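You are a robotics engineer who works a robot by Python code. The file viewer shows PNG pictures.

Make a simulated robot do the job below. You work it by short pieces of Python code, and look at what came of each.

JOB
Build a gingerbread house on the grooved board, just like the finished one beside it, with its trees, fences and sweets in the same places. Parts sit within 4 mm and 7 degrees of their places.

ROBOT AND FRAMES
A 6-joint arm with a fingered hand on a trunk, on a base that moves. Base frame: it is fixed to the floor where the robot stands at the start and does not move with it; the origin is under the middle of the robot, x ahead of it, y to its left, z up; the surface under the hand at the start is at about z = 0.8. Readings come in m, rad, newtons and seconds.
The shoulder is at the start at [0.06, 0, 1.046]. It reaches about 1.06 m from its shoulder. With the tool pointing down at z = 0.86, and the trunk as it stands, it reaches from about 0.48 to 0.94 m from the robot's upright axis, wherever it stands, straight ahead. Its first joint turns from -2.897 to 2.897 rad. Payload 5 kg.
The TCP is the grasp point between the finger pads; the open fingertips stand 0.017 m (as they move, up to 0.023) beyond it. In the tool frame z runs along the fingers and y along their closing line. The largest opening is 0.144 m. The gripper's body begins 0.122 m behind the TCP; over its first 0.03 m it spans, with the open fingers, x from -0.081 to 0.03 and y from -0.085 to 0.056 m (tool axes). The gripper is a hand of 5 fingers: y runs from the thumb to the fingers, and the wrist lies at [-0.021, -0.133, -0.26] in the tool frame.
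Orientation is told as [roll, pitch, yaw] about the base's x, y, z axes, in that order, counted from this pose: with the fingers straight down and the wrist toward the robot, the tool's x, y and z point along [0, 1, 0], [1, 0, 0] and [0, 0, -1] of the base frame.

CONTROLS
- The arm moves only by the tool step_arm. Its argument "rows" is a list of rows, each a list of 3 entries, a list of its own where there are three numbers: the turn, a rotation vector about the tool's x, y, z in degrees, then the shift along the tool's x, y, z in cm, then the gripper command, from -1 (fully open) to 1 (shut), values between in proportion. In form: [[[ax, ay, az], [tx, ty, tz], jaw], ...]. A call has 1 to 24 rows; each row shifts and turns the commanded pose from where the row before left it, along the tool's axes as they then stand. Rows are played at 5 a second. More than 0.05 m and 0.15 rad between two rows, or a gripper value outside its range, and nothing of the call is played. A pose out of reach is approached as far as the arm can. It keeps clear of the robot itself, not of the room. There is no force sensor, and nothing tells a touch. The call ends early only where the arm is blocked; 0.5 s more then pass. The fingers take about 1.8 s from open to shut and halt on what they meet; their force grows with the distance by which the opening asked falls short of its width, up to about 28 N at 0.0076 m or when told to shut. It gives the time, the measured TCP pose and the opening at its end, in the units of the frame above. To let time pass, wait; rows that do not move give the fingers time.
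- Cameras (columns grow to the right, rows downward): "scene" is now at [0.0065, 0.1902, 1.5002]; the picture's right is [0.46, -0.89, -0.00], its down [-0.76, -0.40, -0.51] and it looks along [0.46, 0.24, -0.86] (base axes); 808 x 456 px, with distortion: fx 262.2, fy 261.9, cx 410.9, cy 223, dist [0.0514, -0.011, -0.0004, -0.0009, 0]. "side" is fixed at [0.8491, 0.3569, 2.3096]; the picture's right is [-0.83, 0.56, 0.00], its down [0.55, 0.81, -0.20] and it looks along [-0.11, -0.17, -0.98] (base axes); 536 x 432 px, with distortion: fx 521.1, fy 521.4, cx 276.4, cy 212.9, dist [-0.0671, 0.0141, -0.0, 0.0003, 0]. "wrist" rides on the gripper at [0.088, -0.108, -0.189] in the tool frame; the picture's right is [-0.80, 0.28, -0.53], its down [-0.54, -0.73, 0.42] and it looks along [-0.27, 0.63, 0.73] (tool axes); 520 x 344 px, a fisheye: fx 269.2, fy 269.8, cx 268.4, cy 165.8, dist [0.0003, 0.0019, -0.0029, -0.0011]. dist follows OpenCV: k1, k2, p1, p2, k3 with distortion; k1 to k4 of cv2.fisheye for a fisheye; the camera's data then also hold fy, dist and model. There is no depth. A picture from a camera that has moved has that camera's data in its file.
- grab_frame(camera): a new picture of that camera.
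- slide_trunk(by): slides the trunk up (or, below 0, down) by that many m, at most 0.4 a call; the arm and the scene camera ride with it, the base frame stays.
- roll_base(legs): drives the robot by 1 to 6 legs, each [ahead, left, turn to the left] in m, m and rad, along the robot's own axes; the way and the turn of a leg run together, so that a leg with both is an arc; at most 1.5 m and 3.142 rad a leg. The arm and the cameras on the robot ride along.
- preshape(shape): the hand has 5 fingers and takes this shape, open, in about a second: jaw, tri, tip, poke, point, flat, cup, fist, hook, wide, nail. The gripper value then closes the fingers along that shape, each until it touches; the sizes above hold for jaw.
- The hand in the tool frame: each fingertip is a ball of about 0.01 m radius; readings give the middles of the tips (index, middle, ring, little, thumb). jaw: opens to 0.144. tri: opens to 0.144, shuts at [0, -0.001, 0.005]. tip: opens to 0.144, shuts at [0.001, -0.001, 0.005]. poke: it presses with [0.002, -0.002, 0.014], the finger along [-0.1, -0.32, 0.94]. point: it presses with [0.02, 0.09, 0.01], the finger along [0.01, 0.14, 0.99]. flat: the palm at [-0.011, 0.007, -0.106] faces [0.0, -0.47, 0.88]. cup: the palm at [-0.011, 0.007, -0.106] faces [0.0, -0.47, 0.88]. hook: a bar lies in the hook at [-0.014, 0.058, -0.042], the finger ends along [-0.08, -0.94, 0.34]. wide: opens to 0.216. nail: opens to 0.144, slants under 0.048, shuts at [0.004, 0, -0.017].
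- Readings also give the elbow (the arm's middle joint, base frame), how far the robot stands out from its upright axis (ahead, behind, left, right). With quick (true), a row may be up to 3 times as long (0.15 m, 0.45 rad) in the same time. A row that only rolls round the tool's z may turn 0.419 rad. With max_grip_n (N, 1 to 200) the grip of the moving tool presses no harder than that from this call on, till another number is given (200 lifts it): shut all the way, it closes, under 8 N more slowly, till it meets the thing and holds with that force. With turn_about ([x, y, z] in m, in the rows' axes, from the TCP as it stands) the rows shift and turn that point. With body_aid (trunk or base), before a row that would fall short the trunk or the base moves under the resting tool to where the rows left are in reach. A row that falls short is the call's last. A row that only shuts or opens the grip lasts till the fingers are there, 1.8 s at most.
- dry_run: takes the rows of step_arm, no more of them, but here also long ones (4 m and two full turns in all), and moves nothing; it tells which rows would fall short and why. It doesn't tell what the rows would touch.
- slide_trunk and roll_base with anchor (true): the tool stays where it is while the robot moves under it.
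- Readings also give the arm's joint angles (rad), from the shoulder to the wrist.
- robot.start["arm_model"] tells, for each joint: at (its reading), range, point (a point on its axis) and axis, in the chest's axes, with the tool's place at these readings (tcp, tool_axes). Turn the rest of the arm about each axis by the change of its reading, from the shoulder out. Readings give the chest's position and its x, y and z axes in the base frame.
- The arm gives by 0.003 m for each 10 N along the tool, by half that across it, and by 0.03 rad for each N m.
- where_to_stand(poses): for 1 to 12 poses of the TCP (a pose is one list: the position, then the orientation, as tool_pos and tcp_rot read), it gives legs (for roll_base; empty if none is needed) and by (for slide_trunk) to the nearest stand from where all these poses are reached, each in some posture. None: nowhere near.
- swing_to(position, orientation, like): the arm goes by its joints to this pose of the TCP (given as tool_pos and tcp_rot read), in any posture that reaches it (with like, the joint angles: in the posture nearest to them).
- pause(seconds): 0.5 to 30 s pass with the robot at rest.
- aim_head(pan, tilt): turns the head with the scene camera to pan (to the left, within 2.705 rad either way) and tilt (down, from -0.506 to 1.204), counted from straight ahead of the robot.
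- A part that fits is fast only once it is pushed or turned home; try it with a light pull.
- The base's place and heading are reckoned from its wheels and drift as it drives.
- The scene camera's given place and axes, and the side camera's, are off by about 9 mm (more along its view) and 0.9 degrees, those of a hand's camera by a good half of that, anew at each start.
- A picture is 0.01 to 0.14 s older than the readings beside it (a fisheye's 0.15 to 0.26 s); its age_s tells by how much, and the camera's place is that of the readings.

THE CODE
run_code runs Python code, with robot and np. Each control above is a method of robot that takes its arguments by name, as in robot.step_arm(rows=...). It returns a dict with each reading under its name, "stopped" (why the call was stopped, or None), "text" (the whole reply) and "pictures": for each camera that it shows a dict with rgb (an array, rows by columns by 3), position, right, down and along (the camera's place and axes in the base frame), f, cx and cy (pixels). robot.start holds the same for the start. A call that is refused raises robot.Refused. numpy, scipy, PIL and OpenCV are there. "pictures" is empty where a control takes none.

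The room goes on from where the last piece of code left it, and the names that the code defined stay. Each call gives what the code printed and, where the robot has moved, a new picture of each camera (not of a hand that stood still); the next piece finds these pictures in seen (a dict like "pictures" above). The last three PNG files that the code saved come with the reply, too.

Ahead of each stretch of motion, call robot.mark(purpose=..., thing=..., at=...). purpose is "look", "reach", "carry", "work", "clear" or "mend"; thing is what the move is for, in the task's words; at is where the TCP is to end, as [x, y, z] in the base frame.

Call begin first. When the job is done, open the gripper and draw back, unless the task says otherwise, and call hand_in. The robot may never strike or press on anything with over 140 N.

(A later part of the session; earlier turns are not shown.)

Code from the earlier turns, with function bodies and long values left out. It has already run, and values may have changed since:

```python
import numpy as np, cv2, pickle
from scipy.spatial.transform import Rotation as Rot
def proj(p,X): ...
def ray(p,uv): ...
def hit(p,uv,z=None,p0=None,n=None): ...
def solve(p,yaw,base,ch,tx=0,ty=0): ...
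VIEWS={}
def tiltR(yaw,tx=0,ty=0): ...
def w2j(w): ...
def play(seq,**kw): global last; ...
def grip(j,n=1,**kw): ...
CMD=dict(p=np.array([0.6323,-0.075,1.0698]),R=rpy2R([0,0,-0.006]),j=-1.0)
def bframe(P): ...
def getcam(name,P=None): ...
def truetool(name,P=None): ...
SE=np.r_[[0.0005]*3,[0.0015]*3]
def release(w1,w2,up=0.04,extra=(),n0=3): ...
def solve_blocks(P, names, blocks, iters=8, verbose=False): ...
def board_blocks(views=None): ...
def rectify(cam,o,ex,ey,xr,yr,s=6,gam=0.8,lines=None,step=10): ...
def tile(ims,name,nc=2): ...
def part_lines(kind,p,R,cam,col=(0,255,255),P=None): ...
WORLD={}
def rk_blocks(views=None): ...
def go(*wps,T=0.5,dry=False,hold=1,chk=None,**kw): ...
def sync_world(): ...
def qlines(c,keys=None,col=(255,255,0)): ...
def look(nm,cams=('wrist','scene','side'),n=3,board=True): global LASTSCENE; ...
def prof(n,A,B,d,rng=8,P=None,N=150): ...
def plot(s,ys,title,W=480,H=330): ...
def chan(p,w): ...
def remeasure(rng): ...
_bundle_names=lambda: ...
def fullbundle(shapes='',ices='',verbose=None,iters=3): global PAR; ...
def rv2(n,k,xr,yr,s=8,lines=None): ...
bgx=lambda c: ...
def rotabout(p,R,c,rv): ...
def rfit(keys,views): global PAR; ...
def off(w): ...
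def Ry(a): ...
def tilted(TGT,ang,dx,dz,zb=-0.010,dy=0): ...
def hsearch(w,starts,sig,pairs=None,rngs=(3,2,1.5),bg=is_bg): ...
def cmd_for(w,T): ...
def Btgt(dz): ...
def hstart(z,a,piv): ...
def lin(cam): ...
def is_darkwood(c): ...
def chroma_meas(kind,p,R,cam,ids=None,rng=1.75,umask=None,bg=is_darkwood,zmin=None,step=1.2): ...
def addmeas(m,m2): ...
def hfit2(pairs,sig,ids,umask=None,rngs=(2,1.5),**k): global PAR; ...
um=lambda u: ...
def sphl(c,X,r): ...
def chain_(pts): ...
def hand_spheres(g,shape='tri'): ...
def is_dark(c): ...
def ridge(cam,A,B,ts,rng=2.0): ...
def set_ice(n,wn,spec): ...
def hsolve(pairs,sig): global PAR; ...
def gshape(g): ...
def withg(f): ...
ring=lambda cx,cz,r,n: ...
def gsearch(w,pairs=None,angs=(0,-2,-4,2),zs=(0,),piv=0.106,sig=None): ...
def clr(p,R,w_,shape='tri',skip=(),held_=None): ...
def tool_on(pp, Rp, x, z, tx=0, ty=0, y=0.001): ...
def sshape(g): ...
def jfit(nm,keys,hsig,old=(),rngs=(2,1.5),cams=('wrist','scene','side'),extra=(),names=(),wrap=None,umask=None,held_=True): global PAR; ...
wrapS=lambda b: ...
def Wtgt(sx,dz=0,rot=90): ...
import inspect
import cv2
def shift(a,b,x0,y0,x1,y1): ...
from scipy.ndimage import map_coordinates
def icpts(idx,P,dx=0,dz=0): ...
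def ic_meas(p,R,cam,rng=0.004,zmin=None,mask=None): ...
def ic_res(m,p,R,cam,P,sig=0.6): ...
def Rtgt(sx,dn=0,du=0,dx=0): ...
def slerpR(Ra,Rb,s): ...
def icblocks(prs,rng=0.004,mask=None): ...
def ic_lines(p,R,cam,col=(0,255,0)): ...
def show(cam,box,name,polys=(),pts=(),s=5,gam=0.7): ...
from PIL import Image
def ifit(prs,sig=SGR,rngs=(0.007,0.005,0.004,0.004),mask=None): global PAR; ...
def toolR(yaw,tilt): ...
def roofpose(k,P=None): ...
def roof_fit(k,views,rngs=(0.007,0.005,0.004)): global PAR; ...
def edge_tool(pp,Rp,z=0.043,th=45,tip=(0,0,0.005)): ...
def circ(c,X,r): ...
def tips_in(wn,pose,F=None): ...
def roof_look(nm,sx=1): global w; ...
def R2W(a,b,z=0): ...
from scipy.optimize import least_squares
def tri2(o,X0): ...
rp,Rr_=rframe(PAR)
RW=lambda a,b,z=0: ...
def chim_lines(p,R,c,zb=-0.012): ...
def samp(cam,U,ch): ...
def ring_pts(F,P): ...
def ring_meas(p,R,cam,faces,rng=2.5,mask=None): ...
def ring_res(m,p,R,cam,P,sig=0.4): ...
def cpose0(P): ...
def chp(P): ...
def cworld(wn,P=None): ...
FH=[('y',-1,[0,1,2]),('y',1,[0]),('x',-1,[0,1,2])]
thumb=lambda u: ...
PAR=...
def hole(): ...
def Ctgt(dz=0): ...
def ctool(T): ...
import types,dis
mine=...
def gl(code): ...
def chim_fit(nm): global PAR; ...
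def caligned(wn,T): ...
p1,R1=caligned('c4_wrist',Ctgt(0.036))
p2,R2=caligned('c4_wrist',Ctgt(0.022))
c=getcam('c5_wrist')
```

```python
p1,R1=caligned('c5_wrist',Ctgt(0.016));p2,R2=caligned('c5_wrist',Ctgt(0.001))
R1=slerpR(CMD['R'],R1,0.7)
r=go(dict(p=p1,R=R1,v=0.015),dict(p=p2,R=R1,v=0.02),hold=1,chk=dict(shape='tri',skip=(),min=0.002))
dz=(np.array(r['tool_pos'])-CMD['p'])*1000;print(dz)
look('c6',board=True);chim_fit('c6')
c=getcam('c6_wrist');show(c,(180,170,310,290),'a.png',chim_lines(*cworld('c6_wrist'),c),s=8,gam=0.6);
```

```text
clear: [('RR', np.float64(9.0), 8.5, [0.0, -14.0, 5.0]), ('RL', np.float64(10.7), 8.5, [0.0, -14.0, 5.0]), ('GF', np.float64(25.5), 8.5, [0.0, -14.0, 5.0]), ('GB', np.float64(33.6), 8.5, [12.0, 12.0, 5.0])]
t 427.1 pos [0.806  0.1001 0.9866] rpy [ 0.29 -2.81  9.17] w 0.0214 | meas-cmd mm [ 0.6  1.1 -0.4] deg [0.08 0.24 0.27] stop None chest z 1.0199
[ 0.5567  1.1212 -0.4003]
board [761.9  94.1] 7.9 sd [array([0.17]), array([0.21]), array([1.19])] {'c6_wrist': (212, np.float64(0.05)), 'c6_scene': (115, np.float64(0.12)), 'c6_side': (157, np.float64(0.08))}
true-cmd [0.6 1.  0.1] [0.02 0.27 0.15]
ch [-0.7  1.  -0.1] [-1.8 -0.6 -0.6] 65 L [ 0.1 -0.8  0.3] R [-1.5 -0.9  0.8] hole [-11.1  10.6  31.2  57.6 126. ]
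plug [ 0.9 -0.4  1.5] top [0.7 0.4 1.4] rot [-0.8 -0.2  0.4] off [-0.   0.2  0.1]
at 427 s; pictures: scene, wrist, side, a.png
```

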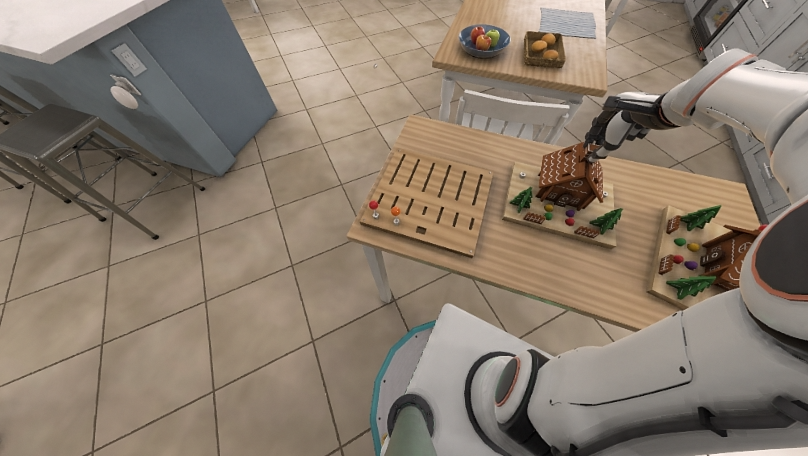

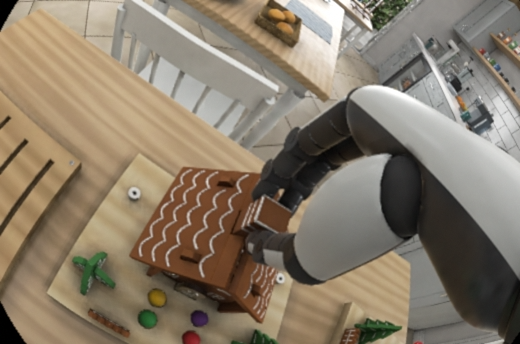

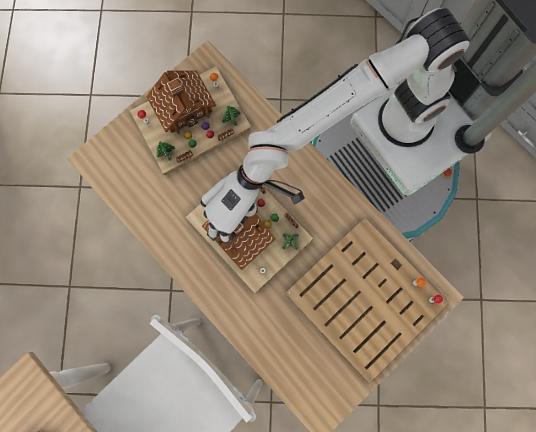

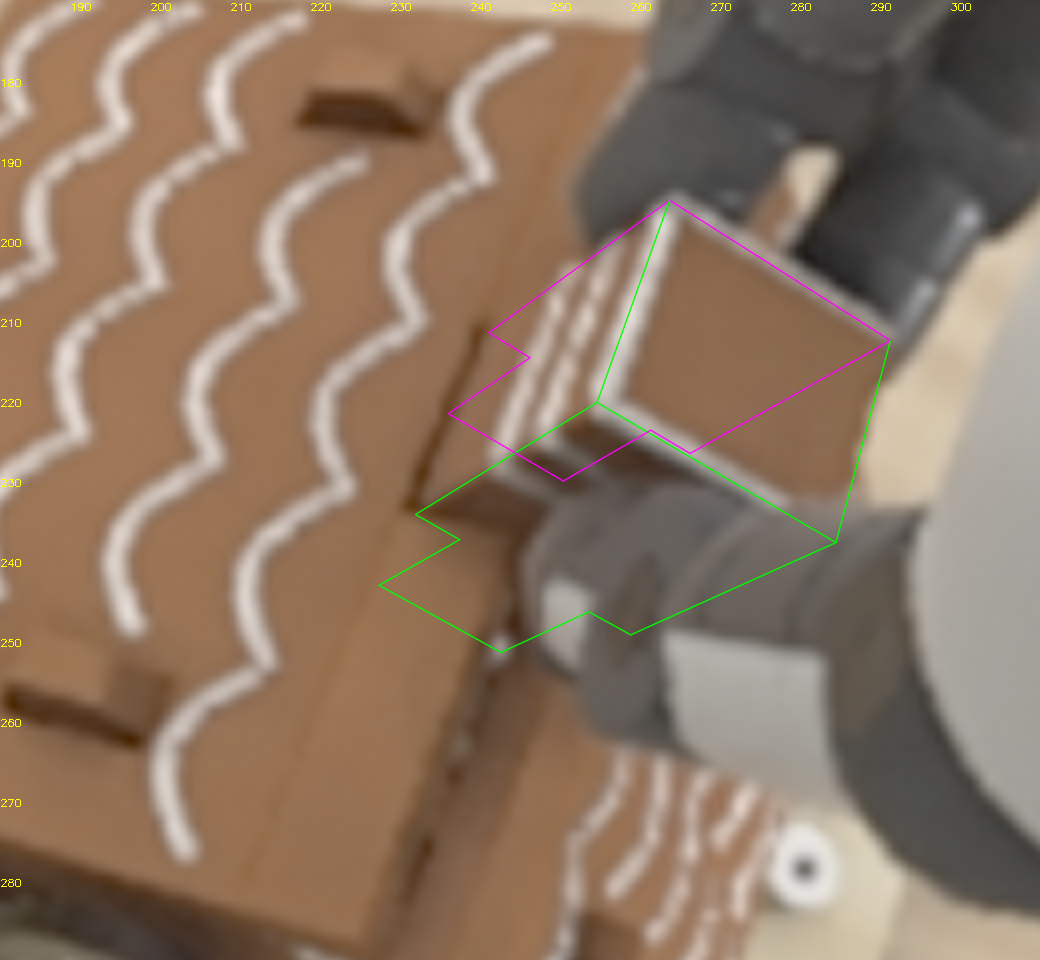

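```python
robot.mark(purpose='clear',thing='chimney',at=(CMD['p']+[0,0,0.05]).tolist())
r=go(dict(p=CMD['p']+[0,0.0004,-0.0013],v=0.02),hold=0)
seq=release(0.024,0.040,up=0.05,n0=3)
r=play(seq)
look('c7',board=True)
CT=Ctgt();PAR['cq']=np.zeros(6)
def cqpose(P): q=P['cq'];R=CT[1]@Rot.from_rotvec(q[3:]).as_matrix();return CT[0]+CT[1]@(q[:3]+[0,0,0.02])-R@[0,0,0.02],R
for it in range(3):
    ms={'c7_wrist':ring_meas(*cqpose(PAR),getcam('c7_wrist'),FH,rng=2.0),'c7_scene':ring_meas(*cqpose(PAR),getcam('c7_scene'),[('y',-1,[0,1,2]),('y',1,[0]),('x',-1,[0])],rng=1.2)}
    PAR=solve_blocks(PAR,['cq'],[(['cq'],lambda P,v=v:ring_res(ms[v],*cqpose(P),getcam(v,P),P),1.0) for v in ms]+[(['cq'],lambda P:P['cq']/[.003,.003,.005,.1,.1,.1],None)])
print((PAR['cq'][:3]*1000).round(1),np.degrees(PAR['cq'][3:]).round(1),{v:len(m) for v,m in ms.items()})
c=getcam('c7_wrist');show(c,(170,170,300,290),'a.png',chim_lines(*cqpose(PAR),c),s=8,gam=0.6)
c=getcam('c7_scene');show(c,(560,115,625,180),'b.png',chim_lines(*cqpose(PAR),c),s=14,gam=0.6);
```

```text
t 427.9 pos [0.8048 0.0986 0.9852] rpy [ 0.29 -2.81  9.17] w 0.0214 | meas-cmd mm [-0.6 -0.8 -0.5] deg [0.08 0.24 0.27] stop None chest z 1.0199
{'n': 8, 'err': np.float64(0.0), 'sv': np.float64(0.065), 'dq': np.float64(0.05), 'q': array([ 0.09,  0.06,  0.  ,  1.81,  0.11,  0.71, -0.62])}
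t 431.0 pos [0.8053 0.0998 1.0365] rpy [ 0.34 -2.92  8.94] w 0.0387 | meas-cmd mm [-0.1  0.4  0.8] deg [0.15 0.14 0.04] stop None chest z 1.0199
board [761.8  94.1] 7.88 sd [array([0.18]), array([0.22]), array([1.23])] {'c7_wrist': (190, np.float64(0.06)), 'c7_scene': (115, np.float64(0.12)), 'c7_side': (151, np.float64(0.07))}
true-cmd [0.2 0.8 0.4] [0.12 0.18 0.1 ]
[ 0.5  1.  -2.1] [-0.5 -0.1 -0.2] {'c7_wrist': 68, 'c7_scene': 56}
at 431 s; pictures: scene, wrist, side, a.png, b.png
```

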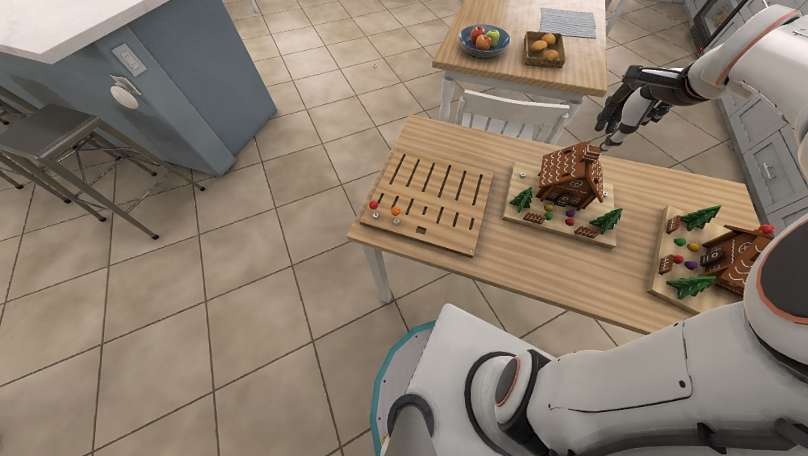

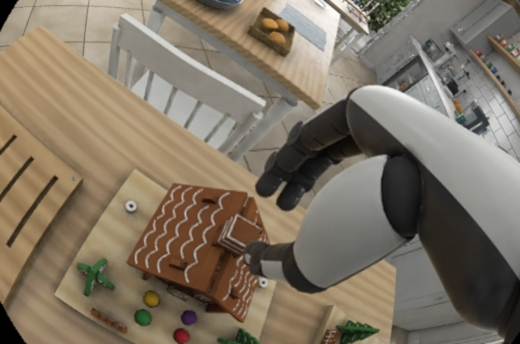

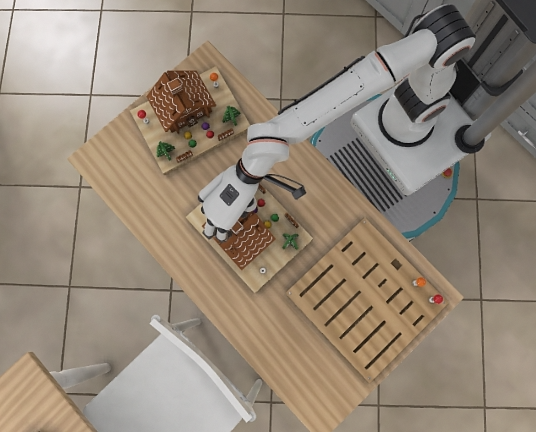

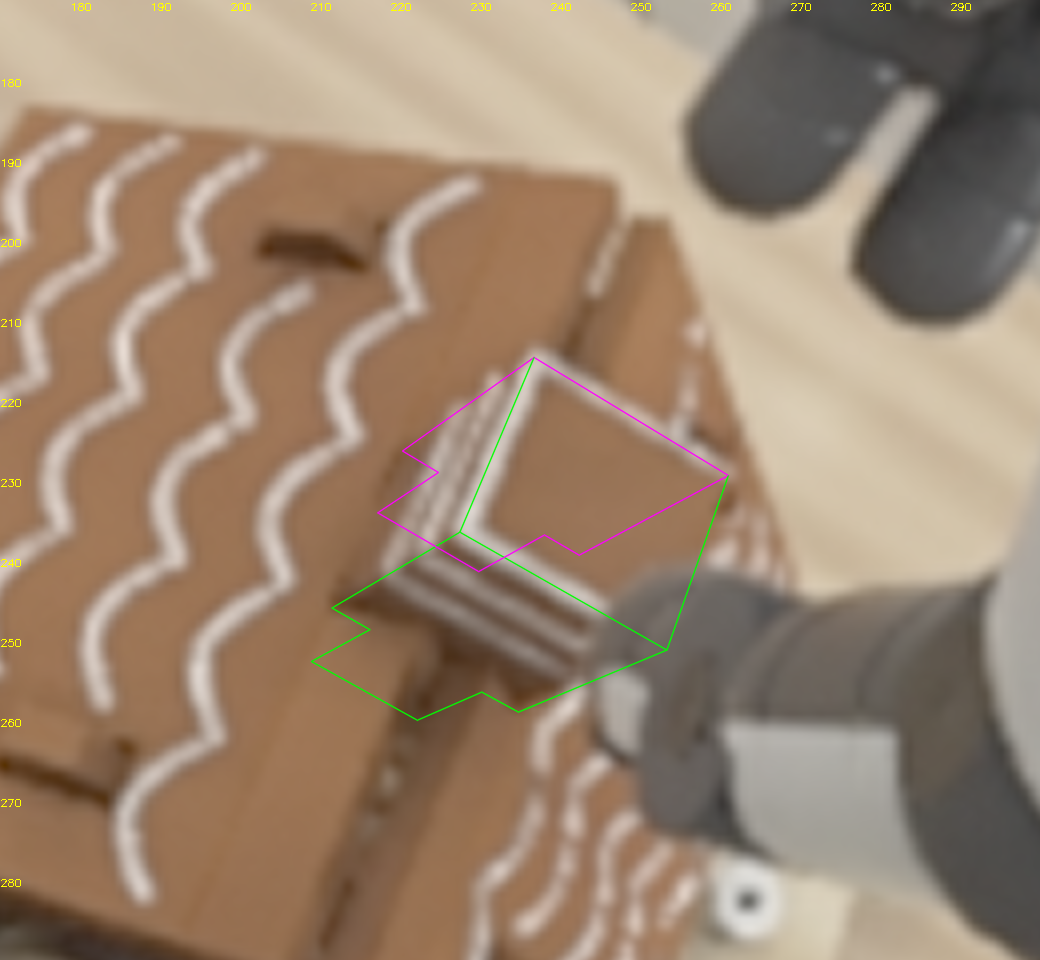

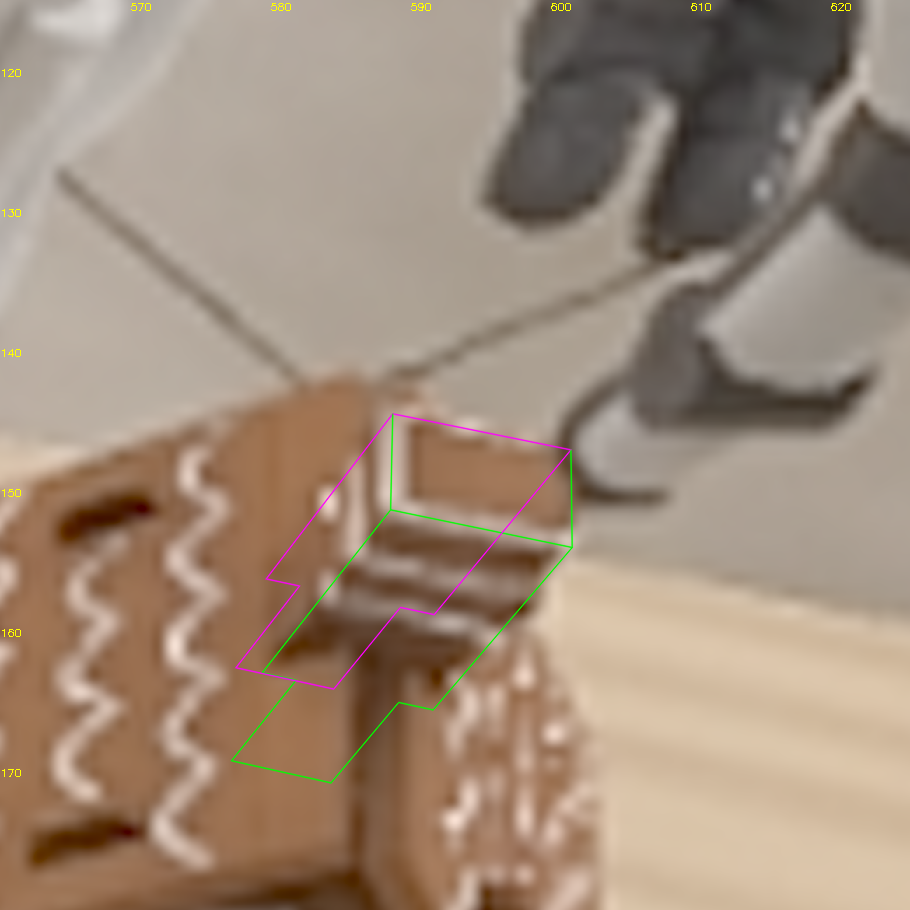

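```python
WORLD['chimP']=('box',cqpose(PAR)[0]+[0,0,0.031],cqpose(PAR)[1],np.array([0.015,0.013,0.021]))
def tiles(X,half,names,name,nc=4,sz=300):
    ims=[]
    for n_ in names:
        c=getcam(n_);u=proj(c,X[None])[0];d=np.linalg.norm(X-c['position']);h=max(8,int(half/d*c['f']));u=np.round(u)
        o=show(c,(u[0]-h,u[1]-h,u[0]+h,u[1]+h),None,s=sz/2/h,gam=0.8);o=cv2.resize(o,(sz,sz));cv2.putText(o,n_,(sz-130,sz-8),0,0.55,(0,255,255),2);ims.append(o)
    while len(ims)%nc: ims.append(np.zeros_like(ims[0]))
    Image.fromarray(np.vstack([np.hstack(ims[i:i+nc]) for i in range(0,len(ims),nc)])).save(name)
def nearest(X,k=16,mx=15):
    L=[]
    for n_ in VIEWS:
        if 'wrist' in n_ and 'rgb' in VIEWS[n_]:
            c=getcam(n_);d=X-c['position'];u=proj(c,X[None])[0]
            if d@c['along']>0 and mx<u[0]<245 and mx<u[1]<344-mx: L.append((round(np.linalg.norm(d),3),n_))
    return [n_ for _,n_ in sorted(L)[:k]]
XO=WORLD['lolO'][1]-[0,0,0.025];XR=WORLD['lolR'][1]-[0,0,0.025]
nO=nearest(XO,12,30);tiles(XO,0.05,nO,'a.png');print(nO)
nS=nearest(WORLD['sL'][1],4);nS2=nearest(WORLD['sR'][1],4);print(nS,nS2)
tiles(WORLD['sL'][1],0.02,nS,'b.png');tiles(WORLD['sR'][1],0.02,nS2,'c.png')
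```

```text
['h1_wrist', 'h0_wrist', 't2_wrist', 't3_wrist', 't0_wrist', 't1_wrist', 'd1_wrist', 'd1b_wrist', 'd2_wrist', 'u0_wrist', 'd0_wrist', 'm1_wrist']
['y4_wrist', 'y3_wrist', 'd4_wrist', 'k6_wrist'] ['t6_wrist', 't5_wrist', 't4_wrist', 't7_wrist']
at 431 s; pictures: a.png, b.png, c.png
```

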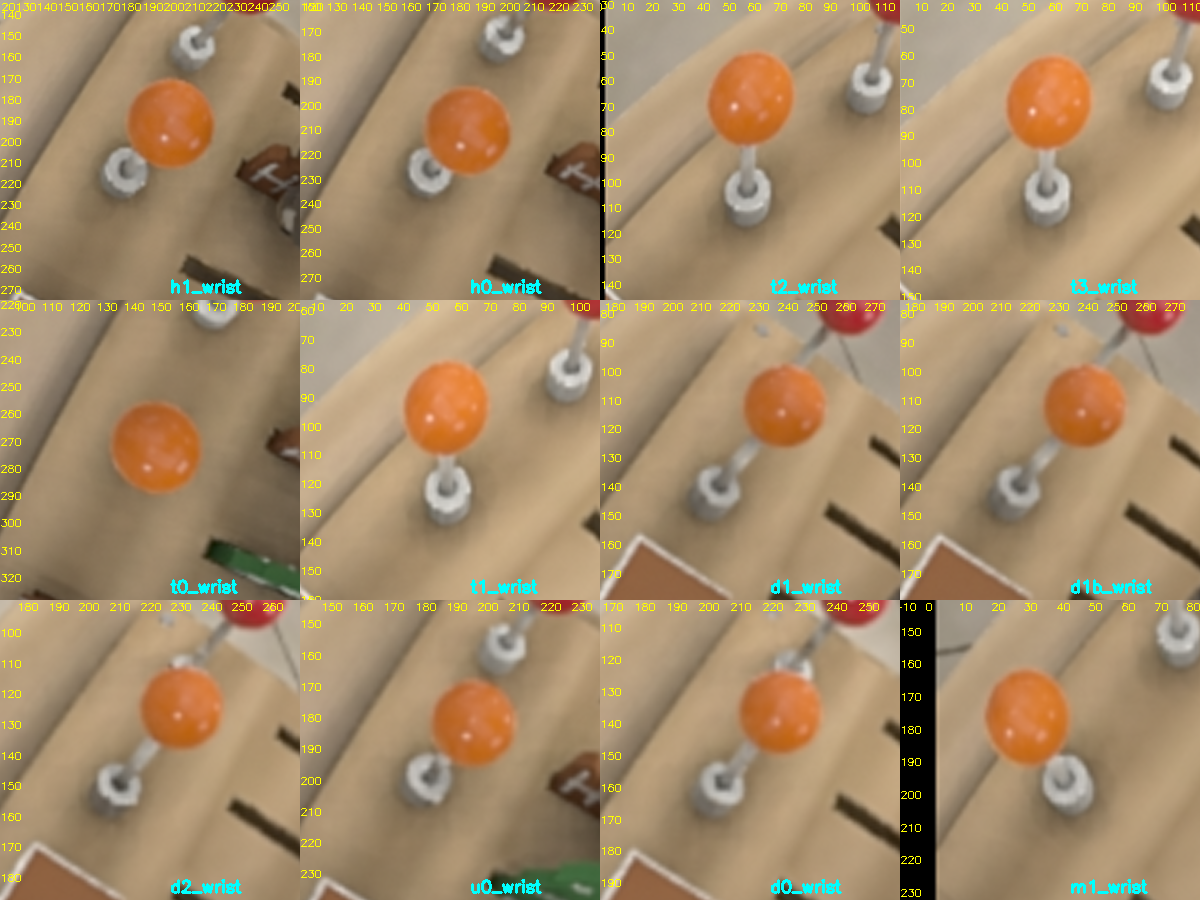

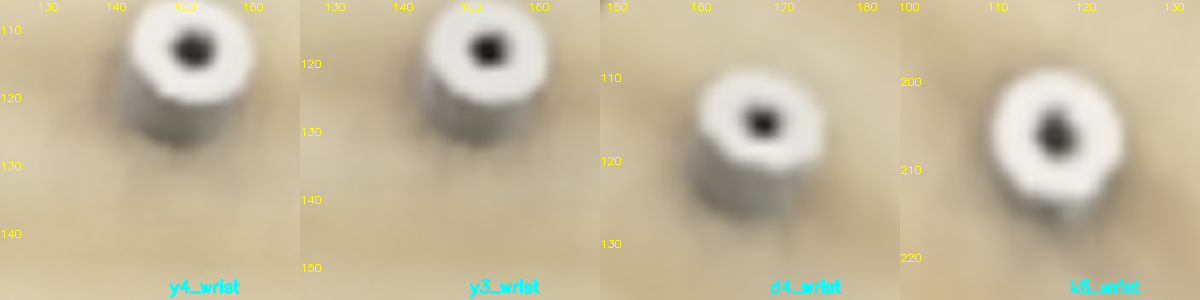

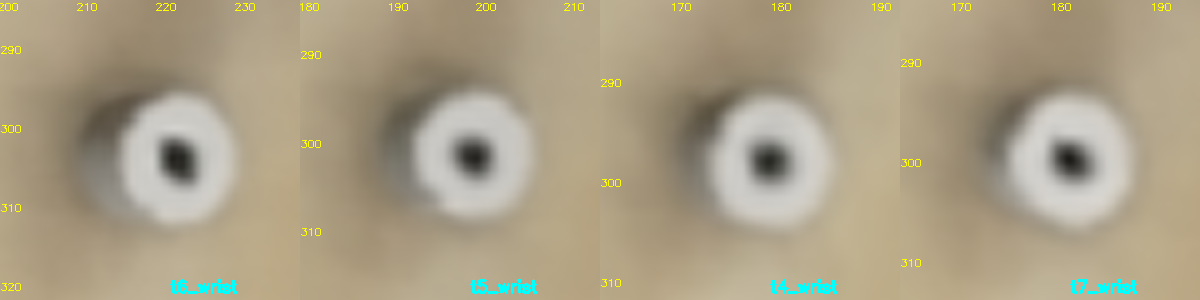

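```python
def hole_px(c,X,rad=0.006):
    u=proj(c,X[None])[0];d=np.linalg.norm(X-c['position']);h=rad/d*c['f'];g=np.asarray(c['rgb']).astype(float).mean(2)
    for it in range(3):
        yy,xx=np.mgrid[int(u[1]-h-1):int(u[1]+h+2),int(u[0]-h-1):int(u[0]+h+2)]
        if yy.min()<0 or xx.min()<0 or yy.max()>=g.shape[0] or xx.max()>=g.shape[1]: return None
        v=g[yy,xx];mk=np.hypot(xx-u[0],yy-u[1])<h;wh=np.percentile(v[mk],85);lo=v[mk].min()
        if wh<150 or wh-lo<60: return None
        wg=np.clip((wh-v)/(wh-lo)-0.25,0,None)*mk;u=np.array([(wg*xx).sum(),(wg*yy).sum()])/wg.sum()
    area=(np.clip((wh-v)/(wh-25),0,1)*mk).sum()
    return u,area
SOCK={}
for k,X0 in (('sL',WORLD['sL'][1]+[0,0,0.008]),('sR',WORLD['sR'][1]+[0,0,0.008])):
    X=X0.copy()
    for it in range(2):
        o={}
        for n_ in VIEWS:
            if n_[0] in 'kmstuvc' and not n_.startswith('v0') and not n_.startswith('v9') and 'rgb' in VIEWS[n_] and 'wrist' in n_:
                c=getcam(n_)
                if (X-c['position'])@c['along']<0.05 or np.linalg.norm(X-c['position'])>0.45: continue
                q=hole_px(c,X)
                if q is not None and np.linalg.norm(q[0]-proj(c,X[None])[0])<(3,1.5)[it]: o[n_]=q[0]
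        X,e=tri2(o,X)
    SOCK[k]=X;b0,Rb_=bframe(PAR);print(k,len(o),((X-b0)@Rb_*1000).round(1),round(e,2),np.std([proj(getcam(n_),X[None])[0]-u for n_,u in o.items()],0).round(2))
for n_,k in (('y4_wrist','sL'),('k6_wrist','sL'),('t6_wrist','sR'),('t5_wrist','sR')):
    c=getcam(n_);X=SOCK[k];q=hole_px(c,X);J=np.stack([proj(c,(X+d)[None])[0]-proj(c,X[None])[0] for d in ([.001,0,0],[0,.001,0])]);print(n_,'hole dia',2*np.sqrt(q[1]/abs(np.linalg.det(J))/np.pi))
def ball_edge(c,X,r,col,rng=0.004):
    im=np.asarray(c['rgb']).astype(float);S_=(im[...,0]-im[...,2])/(im[...,0]+im[...,2]+10) if col=='O' else (im[...,0]-im[...,1])/(im[...,0]+im[...,1]+10)
    d=X-c['position'];d/=np.linalg.norm(d);a=np.cross(d,[0.1,0.2,1]);a/=np.linalg.norm(a);b=np.cross(d,a);out=[]
    for t in np.linspace(0,2*np.pi,36,endpoint=False):
        e=np.cos(t)*a+np.sin(t)*b;U=proj(c,X+np.linspace(r-rng,r+rng,25)[:,None]*e)
        if U.min()<1 or U[:,0].max()>im.shape[1]-2 or U[:,1].max()>im.shape[0]-2: continue
        s=map_coordinates(S_,[U[:,1],U[:,0]],order=1);hi=s[:4].mean();lo=s[-4:].mean()
        if hi<0.4 or hi-lo<0.2: continue
        k=np.where(s<(hi+lo)/2)[0][0];f=(s[k-1]-(hi+lo)/2)/(s[k-1]-s[k]);out.append(U[k-1]+f*(U[k]-U[k-1]))
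    return np.array(out).reshape(-1,2)
def rays(c,U):
    return np.array([ray(c,u) for u in U]) if 'ray' in globals() else None
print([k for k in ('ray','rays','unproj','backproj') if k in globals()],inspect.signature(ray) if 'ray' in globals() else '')
```

```text
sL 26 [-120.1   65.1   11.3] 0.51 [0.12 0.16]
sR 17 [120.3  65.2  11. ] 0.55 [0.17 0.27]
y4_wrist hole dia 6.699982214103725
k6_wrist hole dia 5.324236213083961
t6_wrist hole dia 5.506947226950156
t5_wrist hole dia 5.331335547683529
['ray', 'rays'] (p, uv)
at 431 s; pictures: none, as the robot has not moved
```

```python
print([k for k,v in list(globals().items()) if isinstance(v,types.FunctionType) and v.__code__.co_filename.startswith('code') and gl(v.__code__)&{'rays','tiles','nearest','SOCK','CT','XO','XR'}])
def dirs(c,U):
    D=np.array([np.asarray(ray(c,u)).reshape(-1)[-3:] for u in U]);return D/np.linalg.norm(D,axis=1)[:,None]
def ball_res(c,U,X,r):
    D=dirs(c,U);v=X-c['position'];return np.linalg.norm(np.cross(D,v),axis=1)-r
def ball_fit(X0,col,names,r=None):
    x=np.r_[X0,r or 0.012]
    for rng in (0.006,0.003):
        E={n_:ball_edge(getcam(n_),x[:3],x[3],col,rng) for n_ in names};E={k:v for k,v in E.items() if len(v)>8};D={k:dirs(getcam(k),v) for k,v in E.items()};C={k:getcam(k)['position'] for k in E}
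        f=lambda x:np.concatenate([(np.linalg.norm(np.cross(D[k],x[:3]-C[k]),axis=1)-x[3])/np.linalg.norm(x[:3]-C[k])*270 for k in E]+[[(x[3]-r)/1e-5 if r else 0]])
        s=least_squares(f,x,loss='soft_l1',f_scale=0.4,x_scale=0.001);x=s.x
    return x,{k:len(v) for k,v in E.items()},s.fun.std()
BALL={}
for k,col in (('lolO','O'),('lolR','R')):
    x,E,sd=ball_fit(WORLD[k][1],col,['h1_wrist','h0_wrist','t2_wrist','t3_wrist','t0_wrist','t1_wrist','d1_wrist','d2_wrist','u0_wrist','m1_wrist','u1_wrist','c7_scene','c7_side']);BALL[k]=x;print(k,x,((x[:3]-rp)@Rr_*1000).round(1),E,sd)
oO={'h1_wrist':(178.0,214.0),'t2_wrist':(57.3,109.0),'t1_wrist':(54.5,121.5),'d1_wrist':(216.0,141.0),'d2_wrist':(209.5,149.5),'u0_wrist':(180.3,200.5)}
X,e=tri2(oO,XO);print((X-rp)@Rr_*1000,e)
ims=[]
for n_ in ['t2_wrist','d1_wrist','u1_wrist','f1_wrist']:
  for k in ('lolO','lolR'):
    c=getcam(n_);X=BALL[k][:3].copy();X[2]=rp[2];d=X-c['position'];ex=np.cross(d,[0,0,1]);ex/=np.linalg.norm(ex)
    ims.append(rectify(c,X,ex,np.array([0,0,1.]),(-15,15),(-10,78),s=9,step=5))
tile(ims,'a.png',nc=8)
```

```text
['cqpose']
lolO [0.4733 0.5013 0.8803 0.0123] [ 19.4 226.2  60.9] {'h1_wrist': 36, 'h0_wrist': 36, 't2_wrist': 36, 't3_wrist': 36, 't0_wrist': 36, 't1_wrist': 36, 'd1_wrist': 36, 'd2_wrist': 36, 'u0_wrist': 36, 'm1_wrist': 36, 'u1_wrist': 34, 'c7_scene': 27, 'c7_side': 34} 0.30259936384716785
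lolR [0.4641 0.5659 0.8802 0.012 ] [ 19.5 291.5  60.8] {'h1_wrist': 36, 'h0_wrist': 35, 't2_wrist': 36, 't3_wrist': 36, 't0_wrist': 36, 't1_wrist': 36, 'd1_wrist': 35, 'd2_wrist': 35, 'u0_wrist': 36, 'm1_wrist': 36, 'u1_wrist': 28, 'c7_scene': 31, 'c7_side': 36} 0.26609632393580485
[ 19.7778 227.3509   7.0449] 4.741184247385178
at 431 s; pictures: none, as the robot has not moved
```

View a.png

```text
The path a.png is not an absolute path, it should start with `/`. Maybe you meant /a.png?
```

```python
import os;print(os.getcwd())
Image.fromarray(np.hstack(ims[:4])).save('b.png')
for k in ('lolO','lolR'): WORLD[k]=('sph',BALL[k][:3],0.012)
for yaw in (8,30,53):
  for k,s in (('lolO','sR'),('lolR','sL')):
    R=tiltR(yaw,0,0);p=BALL[k][:3]-R@[0,0,0.005];p2=SOCK[s]+[0,0,0.05]-R@[0,0,0.005]
    q,e,sv=solve(p,yaw,(0.141,0.1),1.02);q2,e2,sv2=solve(p2,yaw,(0.141,0.1),1.02)
    print(yaw,k,clr(p,R,0.04,'tri',(k,)),q.round(2),round(e,4),round(sv,3),'|',clr(p2,R,0.036,'tri',(s,)),q2.round(2),round(sv2,3))
```

```text
/workdir/runs/start0
8 lolO (np.float64(39.2), 'lolR', [12, 29, 5]) [-1.19  0.02  0.    2.23 -1.11  0.87  1.45] 0.0 0.095 | (np.float64(14.8), 'RR', [12, 27, 5]) [ 0.29  0.39  0.    1.75  0.45  0.55 -1.03] 0.064
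8 lolR (np.float64(38.2), 'lolO', [-13, 29, 5]) [-1.27  0.17  0.    2.06 -1.1   0.94  1.45] 0.0 0.102 | (np.float64(7.6), 'GB', [-67, 25, -65]) [-0.17  0.26  0.    1.92 -0.15  0.36 -0.01] 0.044
30 lolO (np.float64(27.2), 'lolR', [12, 29, 5]) [-1.08 -0.06  0.    2.32 -0.96  0.52  1.11] 0.0 0.057 | (np.float64(4.7), 'RR', [12, 30, -1]) [ 0.36  0.48  0.    1.61  0.51  0.88 -1.59] 0.093
30 lolR (np.float64(37.4), 'lolO', [0, -31, 5]) [-1.18  0.08  0.    2.16 -0.99  0.59  1.17] 0.0 0.066 | (np.float64(12.2), 'RL', [0, -32, -1]) [-0.07  0.31  0.    1.86  0.5   0.53 -1.09] 0.061
53 lolO (np.float64(15.3), 'lolR', [12, 35, -6]) [-0.93 -0.08  0.    2.34 -0.09  0.27 -0.05] 0.0 0.03 | (np.float64(-2.0), 'RR', [12, 30, -1]) [ 0.39  0.62  0.    1.39  0.38  1.26 -2.  ] 0.098
53 lolR (np.float64(24.3), 'lolO', [0, -34, -1]) [-1.05  0.05  0.    2.2  -0.36  0.3   0.3 ] 0.0 0.035 | (np.float64(2.0), 'RL', [0, -32, -1]) [-0.01  0.41  0.    1.72  0.55  0.87 -1.66] 0.094
at 431 s; pictures: b.png
```

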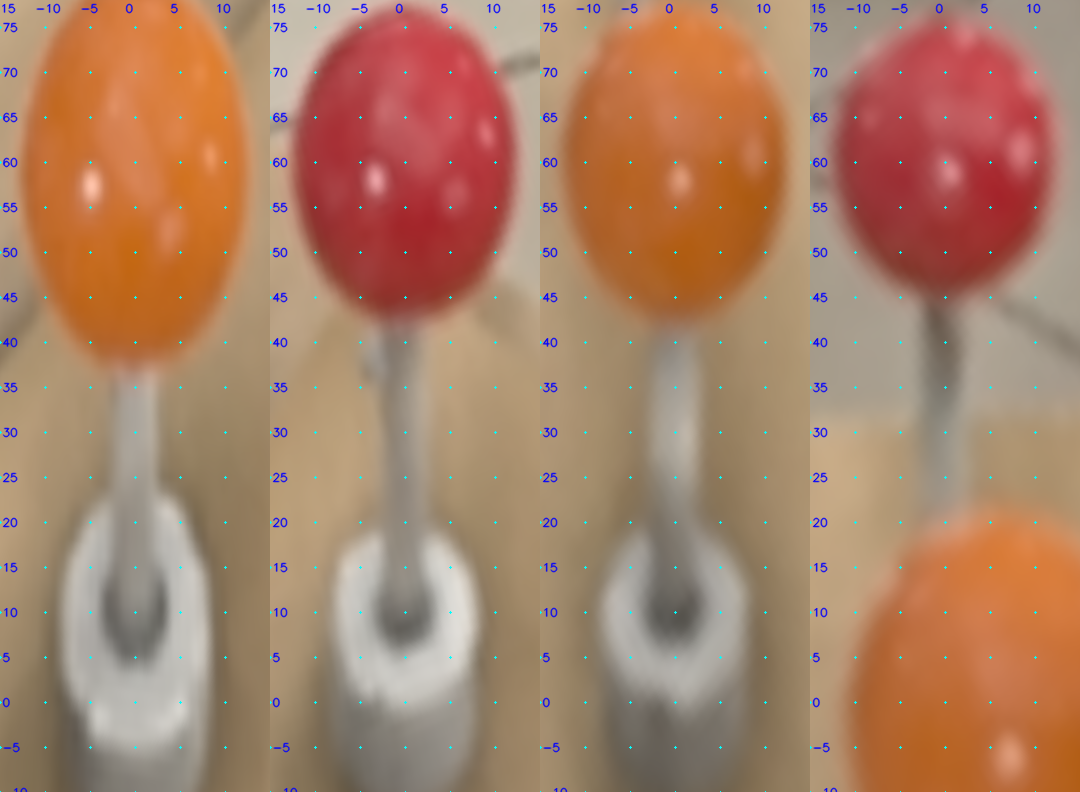

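```python
R=tiltR(8,0,0);BT=np.array([0,0.0015,0.005]);p=BALL['lolO'][:3]-R@BT
robot.mark(purpose='reach',thing='orange lollipop',at=p.tolist())
wps=[dict(p=np.array([0.76,0.16,1.04]),R=tiltR(8,3,0),v=0.18),dict(p=np.array([0.60,0.36,1.0]),R=tiltR(8,6,0),v=0.2),dict(p=p+[0.012,-0.015,0.065],R=R,v=0.2,j=w2j(0.038)),dict(p=p+[0,0,0.03],R=R,v=0.1,j=w2j(0.038))]
for t in (-10,0,10):
    wps[0]['R']=tiltR(8,t/2,0);wps[1]['R']=tiltR(8,t,0);print(t);seq=go(*wps,dry=True,chk=dict(shape='tri',skip=()))
```

```text
-10
clear: [('lolO', np.float64(20.0), 17.5, [0.0, -30.0, 5.0]), ('chimP', np.float64(32.4), 0.0, [0.0, -31.0, 5.0]), ('lolR', np.float64(45.2), 17.5, [12.0, 28.0, 5.0]), ('RR', np.float64(56.9), 0.0, [0.0, -31.0, 5.0])]
{'n': 18, 'err': np.float64(0.0), 'sv': np.float64(0.052), 'dq': np.float64(0.24), 'q': array([-1.2 , -0.03,  0.  ,  2.21, -1.07,  0.94,  1.35])}
0
clear: [('lolO', np.float64(20.0), 17.5, [0.0, -30.0, 5.0]), ('chimP', np.float64(32.5), 0.0, [0.0, -31.0, 5.0]), ('lolR', np.float64(45.2), 17.5, [12.0, 28.0, 5.0]), ('RR', np.float64(57.0), 0.0, [0.0, -31.0, 5.0])]
{'n': 18, 'err': np.float64(0.0), 'sv': np.float64(0.072), 'dq': np.float64(0.16), 'q': array([-1.2 , -0.03,  0.  ,  2.21, -1.07,  0.94,  1.35])}
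10
clear: [('lolO', np.float64(20.0), 17.5, [0.0, -30.0, 5.0]), ('chimP', np.float64(32.3), 1.5, [-13.0, 29.0, 5.0]), ('lolR', np.float64(45.2), 17.5, [12.0, 28.0, 5.0]), ('RR', np.float64(57.1), 0.0, [0.0, -31.0, 5.0])]
{'n': 18, 'err': np.float64(0.0), 'sv': np.float64(0.08), 'dq': np.float64(0.19), 'q': array([-1.2 , -0.03,  0.  ,  2.21, -1.07,  0.94,  1.35])}
at 431 s; pictures: none, as the robot has not moved
```

```python
wps[0]['R']=R;wps[1]['R']=R
r=go(*wps,hold=2,chk=dict(shape='tri',skip=(),min=0.008));print(r['fingertips'])
look('l1',board=True)
c=getcam('l1_wrist');x,E,sd=ball_fit(BALL['lolO'][:3],'O',['l1_wrist','l1_scene','l1_side','t0_wrist','h1_wrist','t2_wrist','d1_wrist'],r=0.0121);print((x-BALL['lolO'])*1000,E,sd)
pt,Rt=truetool('l1_wrist');print('ball in tool',(x[:3]-pt)@Rt*1000)
show(c,(170,170,310,300),'a.png',[(circ(c,x[:3],0.012),(0,255,0))],s=7);
```

```text
clear: [('lolO', np.float64(20.0), 17.5, [0.0, -30.0, 5.0]), ('chimP', np.float64(32.5), 0.0, [0.0, -31.0, 5.0]), ('lolR', np.float64(45.2), 17.5, [12.0, 28.0, 5.0]), ('RR', np.float64(57.0), 0.0, [0.0, -31.0, 5.0])]
t 435.8 pos [0.4706 0.5004 0.9141] rpy [ 0.17 -0.06  7.79] w 0.0374 | meas-cmd mm [-1.3 -0.7 -1.2] deg [ 0.18 -0.03 -0.21] stop None chest z 1.0193
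[[0.012, 0.0291, 0.0069], [-0.0132, 0.0289, 0.0047], [-0.0351, -0.0102, -0.0781], [-0.0507, -0.0106, -0.0884], [0.0006, -0.0309, 0.0052]]
board [761.8  94.1] 7.84 sd [array([0.17]), array([0.19]), array([1.57])] {'l1_wrist': (26, np.float64(0.09)), 'l1_scene': (0, np.float64(nan)), 'l1_side': (199, np.float64(0.06))}
true-cmd [-0.5 -0.4 -0.8] [ 0.11 -0.14 -0.05]
[-0.0081 -0.205   0.3829 -0.2215] {'l1_wrist': 34, 't0_wrist': 36, 'h1_wrist': 36, 't2_wrist': 36, 'd1_wrist': 36} 0.4201221684286469
ball in tool [ 0.0413  1.9211 33.7943]
at 436 s; pictures: scene, wrist, side, a.png
```

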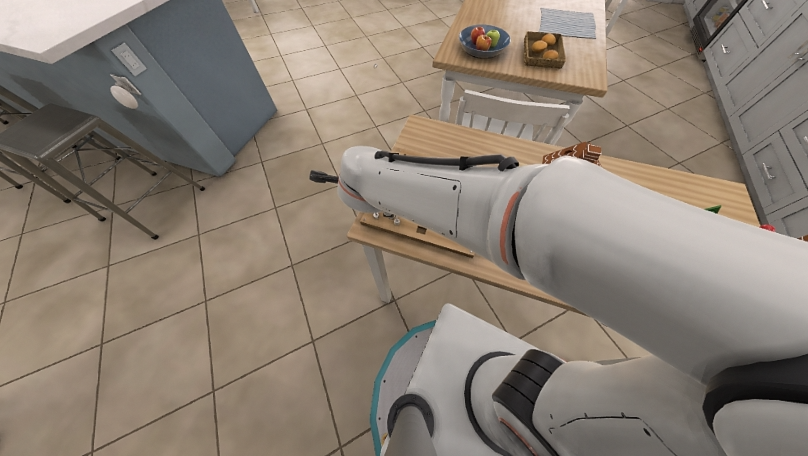

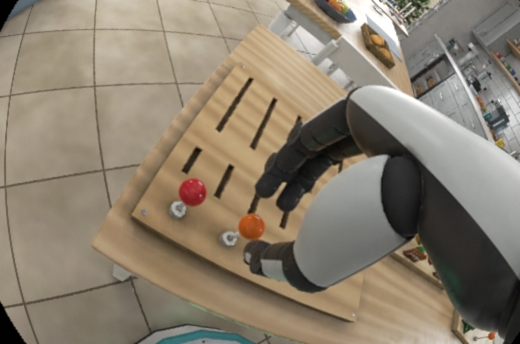

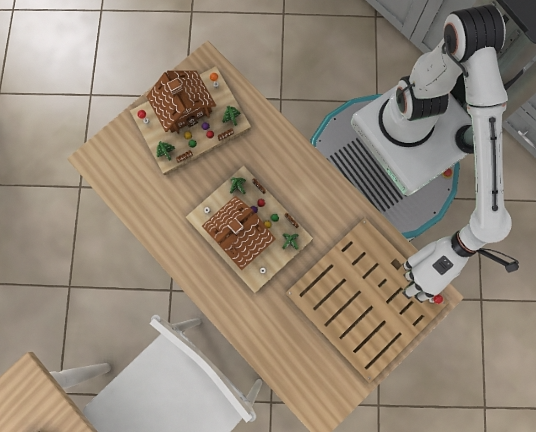

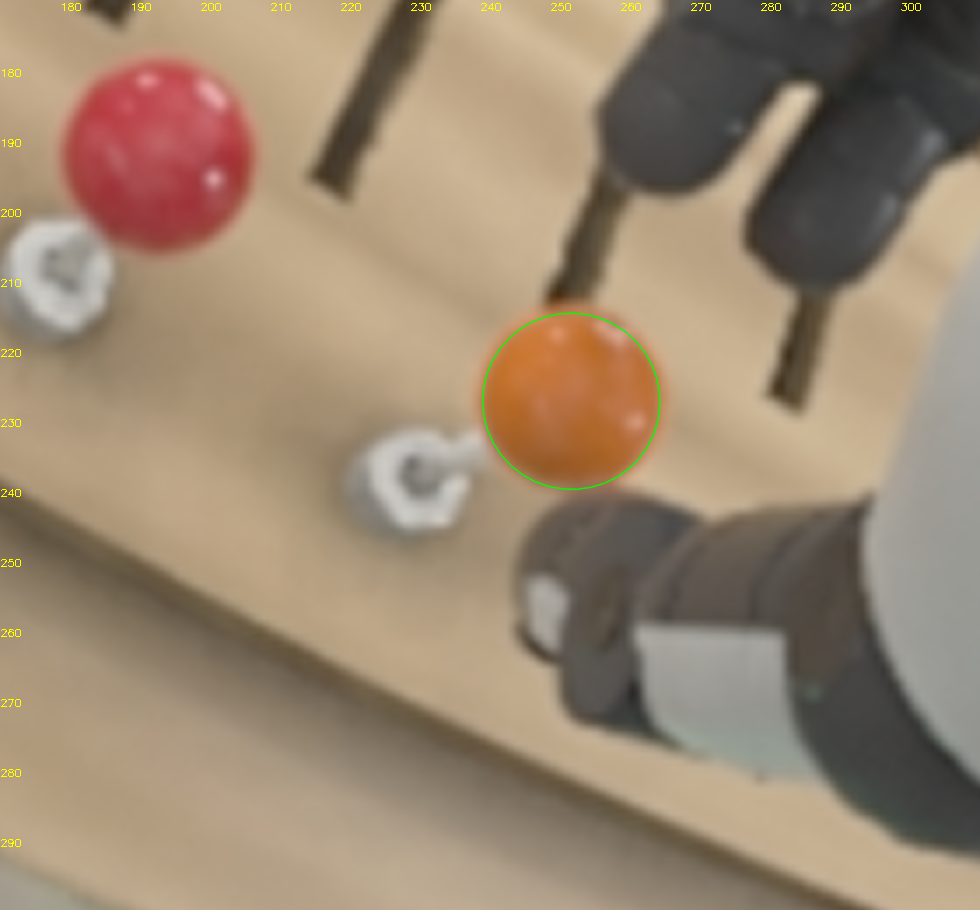

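```python
r=go(dict(p=CMD['p']+[0.0004,0,-0.0295],v=0.06),hold=1)
r=grip(1.0,n=2,max_grip_n=8);print(r['fingertips'])
look('l2',board=False)
robot.mark(purpose='carry',thing='orange lollipop',at=(SOCK['sR']+[0,0,0.055]).tolist())
r=go(dict(p=CMD['p']+[0,0,0.014],v=0.025),dict(p=CMD['p']+[0,0,0.035],v=0.05),hold=2);print(r['fingertips'])
look('l3',board=False)
a=show(getcam('l2_wrist'),(215,190,295,260),None,s=8);b=show(getcam('l3_wrist'),(215,190,295,260),None,s=8);Image.fromarray(np.hstack([a,b])).save('a.png')
```

```text
t 437.1 pos [0.4739 0.5011 0.8871] rpy [ 0.17 -0.06  7.79] w 0.0374 | meas-cmd mm [ 1.6 -0.   1.3] deg [ 0.18 -0.03 -0.21] stop None chest z 1.0193
t 438.6 pos [0.4721 0.5019 0.8876] rpy [ 0.29 -0.17  7.79] w 0.0159 | meas-cmd mm [-0.2  0.8  1.8] deg [ 0.31 -0.13 -0.21] stop None chest z 1.0193
[[0.0129, 0.0199, 0.007], [-0.0124, 0.0181, 0.006], [-0.0346, -0.0099, -0.0844], [-0.0506, -0.0113, -0.092], [-0.0002, -0.0188, 0.0041]]
true-cmd [0.  0.7 1.6] [ 0.29 -0.16 -0.11]
t 440.8 pos [0.4715 0.5008 0.9217] rpy [ 0.29 -0.06  7.79] w 0.0166 | meas-cmd mm [-0.8 -0.3  0.9] deg [ 0.29 -0.02 -0.21] stop None chest z 1.0193
[[0.0129, 0.0186, 0.0057], [-0.0117, 0.0185, 0.0048], [-0.0352, -0.0054, -0.093], [-0.052, -0.0078, -0.0998], [-0.0002, -0.0203, 0.0037]]
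true-cmd [-0.6  0.1  0.5] [ 0.25 -0.06 -0.11]
at 441 s; pictures: scene, wrist, side, a.png
```

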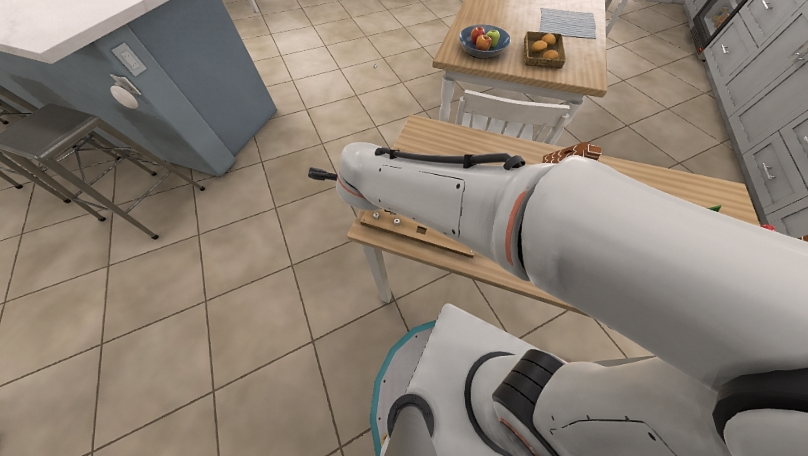

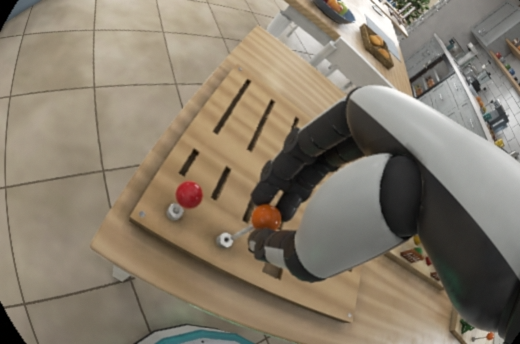

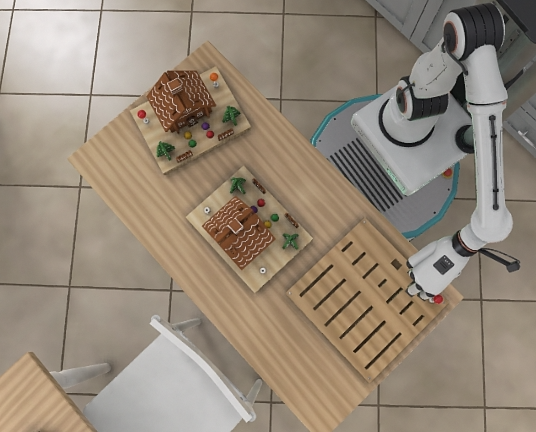

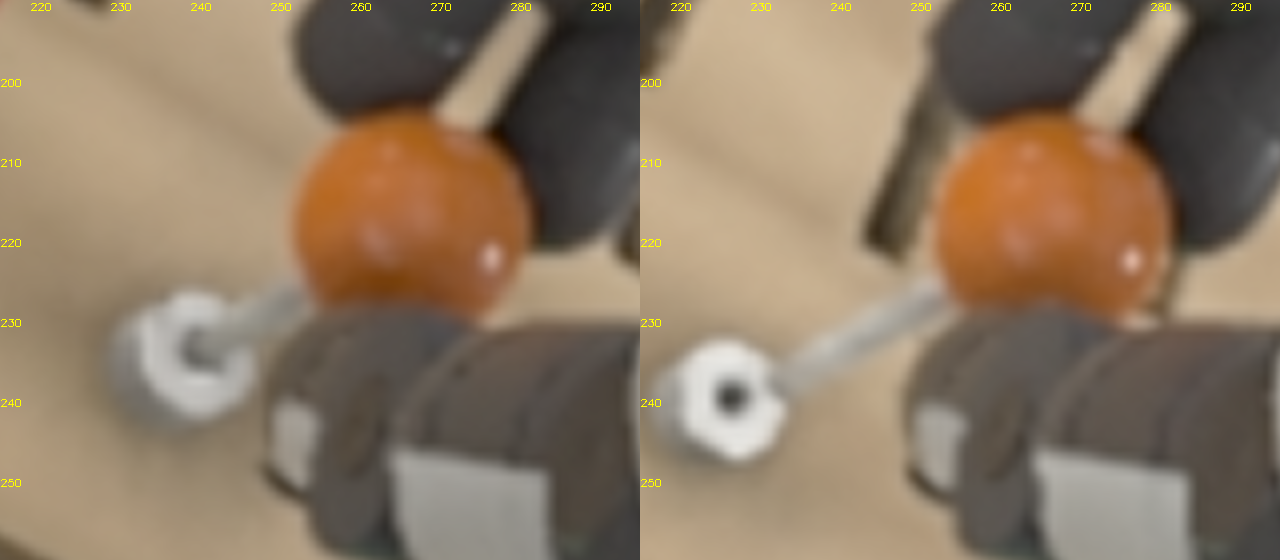

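```python
def ball_in_hand(wn,col,b0=(0,0.002,0.006),sig=(0.001,0.001,0.001)):
    c=getcam(wn);pt,Rt=truetool(wn);b=np.array(b0,float)
    for rng in (0.005,0.003):
        U=ball_edge(c,pt+Rt@b,0.0122,col,rng);U=U[U[:,1]<227];D=dirs(c,U)
        f=lambda b:np.r_[(np.linalg.norm(np.cross(D,pt+Rt@b-c['position']),axis=1)-0.0123)/0.0003,(b-b0)/sig]
        b=least_squares(f,b,loss='soft_l1',x_scale=0.001).x
    return b,len(U)
b2,_=ball_in_hand('l2_wrist','O');b3,nn=ball_in_hand('l3_wrist','O');print(b2*1000,b3*1000,nn)
pt,Rt=truetool('l2_wrist');print('rack ball in tool at l2',(BALL['lolO'][:3]-pt)@Rt*1000)
c=getcam('l2_wrist');S0=hit(c,(239.8,233.5),z=rp[2]+0.0112);d2=(S0-pt)@Rt-b2;print('stick at socket top',d2*1000)
pt,Rt=truetool('l3_wrist');c=getcam('l3_wrist')
for L_ in (60,65,70,75): print(L_,proj(c,(pt+Rt@(b3+d2/np.linalg.norm(d2)*L_*1e-3))[None]).round(1))
show(c,(220,215,265,250),'a.png',s=20,gam=1.2);
```

```text
[ 3.4046  0.2535 -0.1757] [ 3.84   -0.8733 -2.036 ] 24
rack ball in tool at l2 [-0.6315  0.9443  7.0758]
stick at socket top [[-3.4639 -0.0133 56.9488]]
Traceback (most recent call last):
  File "code230", line 12, in <module>
    for L_ in (60,65,70,75): print(L_,proj(c,(pt+Rt@(b3+d2/np.linalg.norm(d2)*L_*1e-3))[None]).round(1))
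                                                 ~~^^~~~~~~~~~~~~~~~~~~~~~~~~~~~~~~~~~
ValueError: matmul: Input operand 1 has a mismatch in its core dimension 0, with gufunc signature (n?,k),(k,m?)->(n?,m?) (size 1 is different from 3)
at 441 s; pictures: none, as the robot has not moved
```

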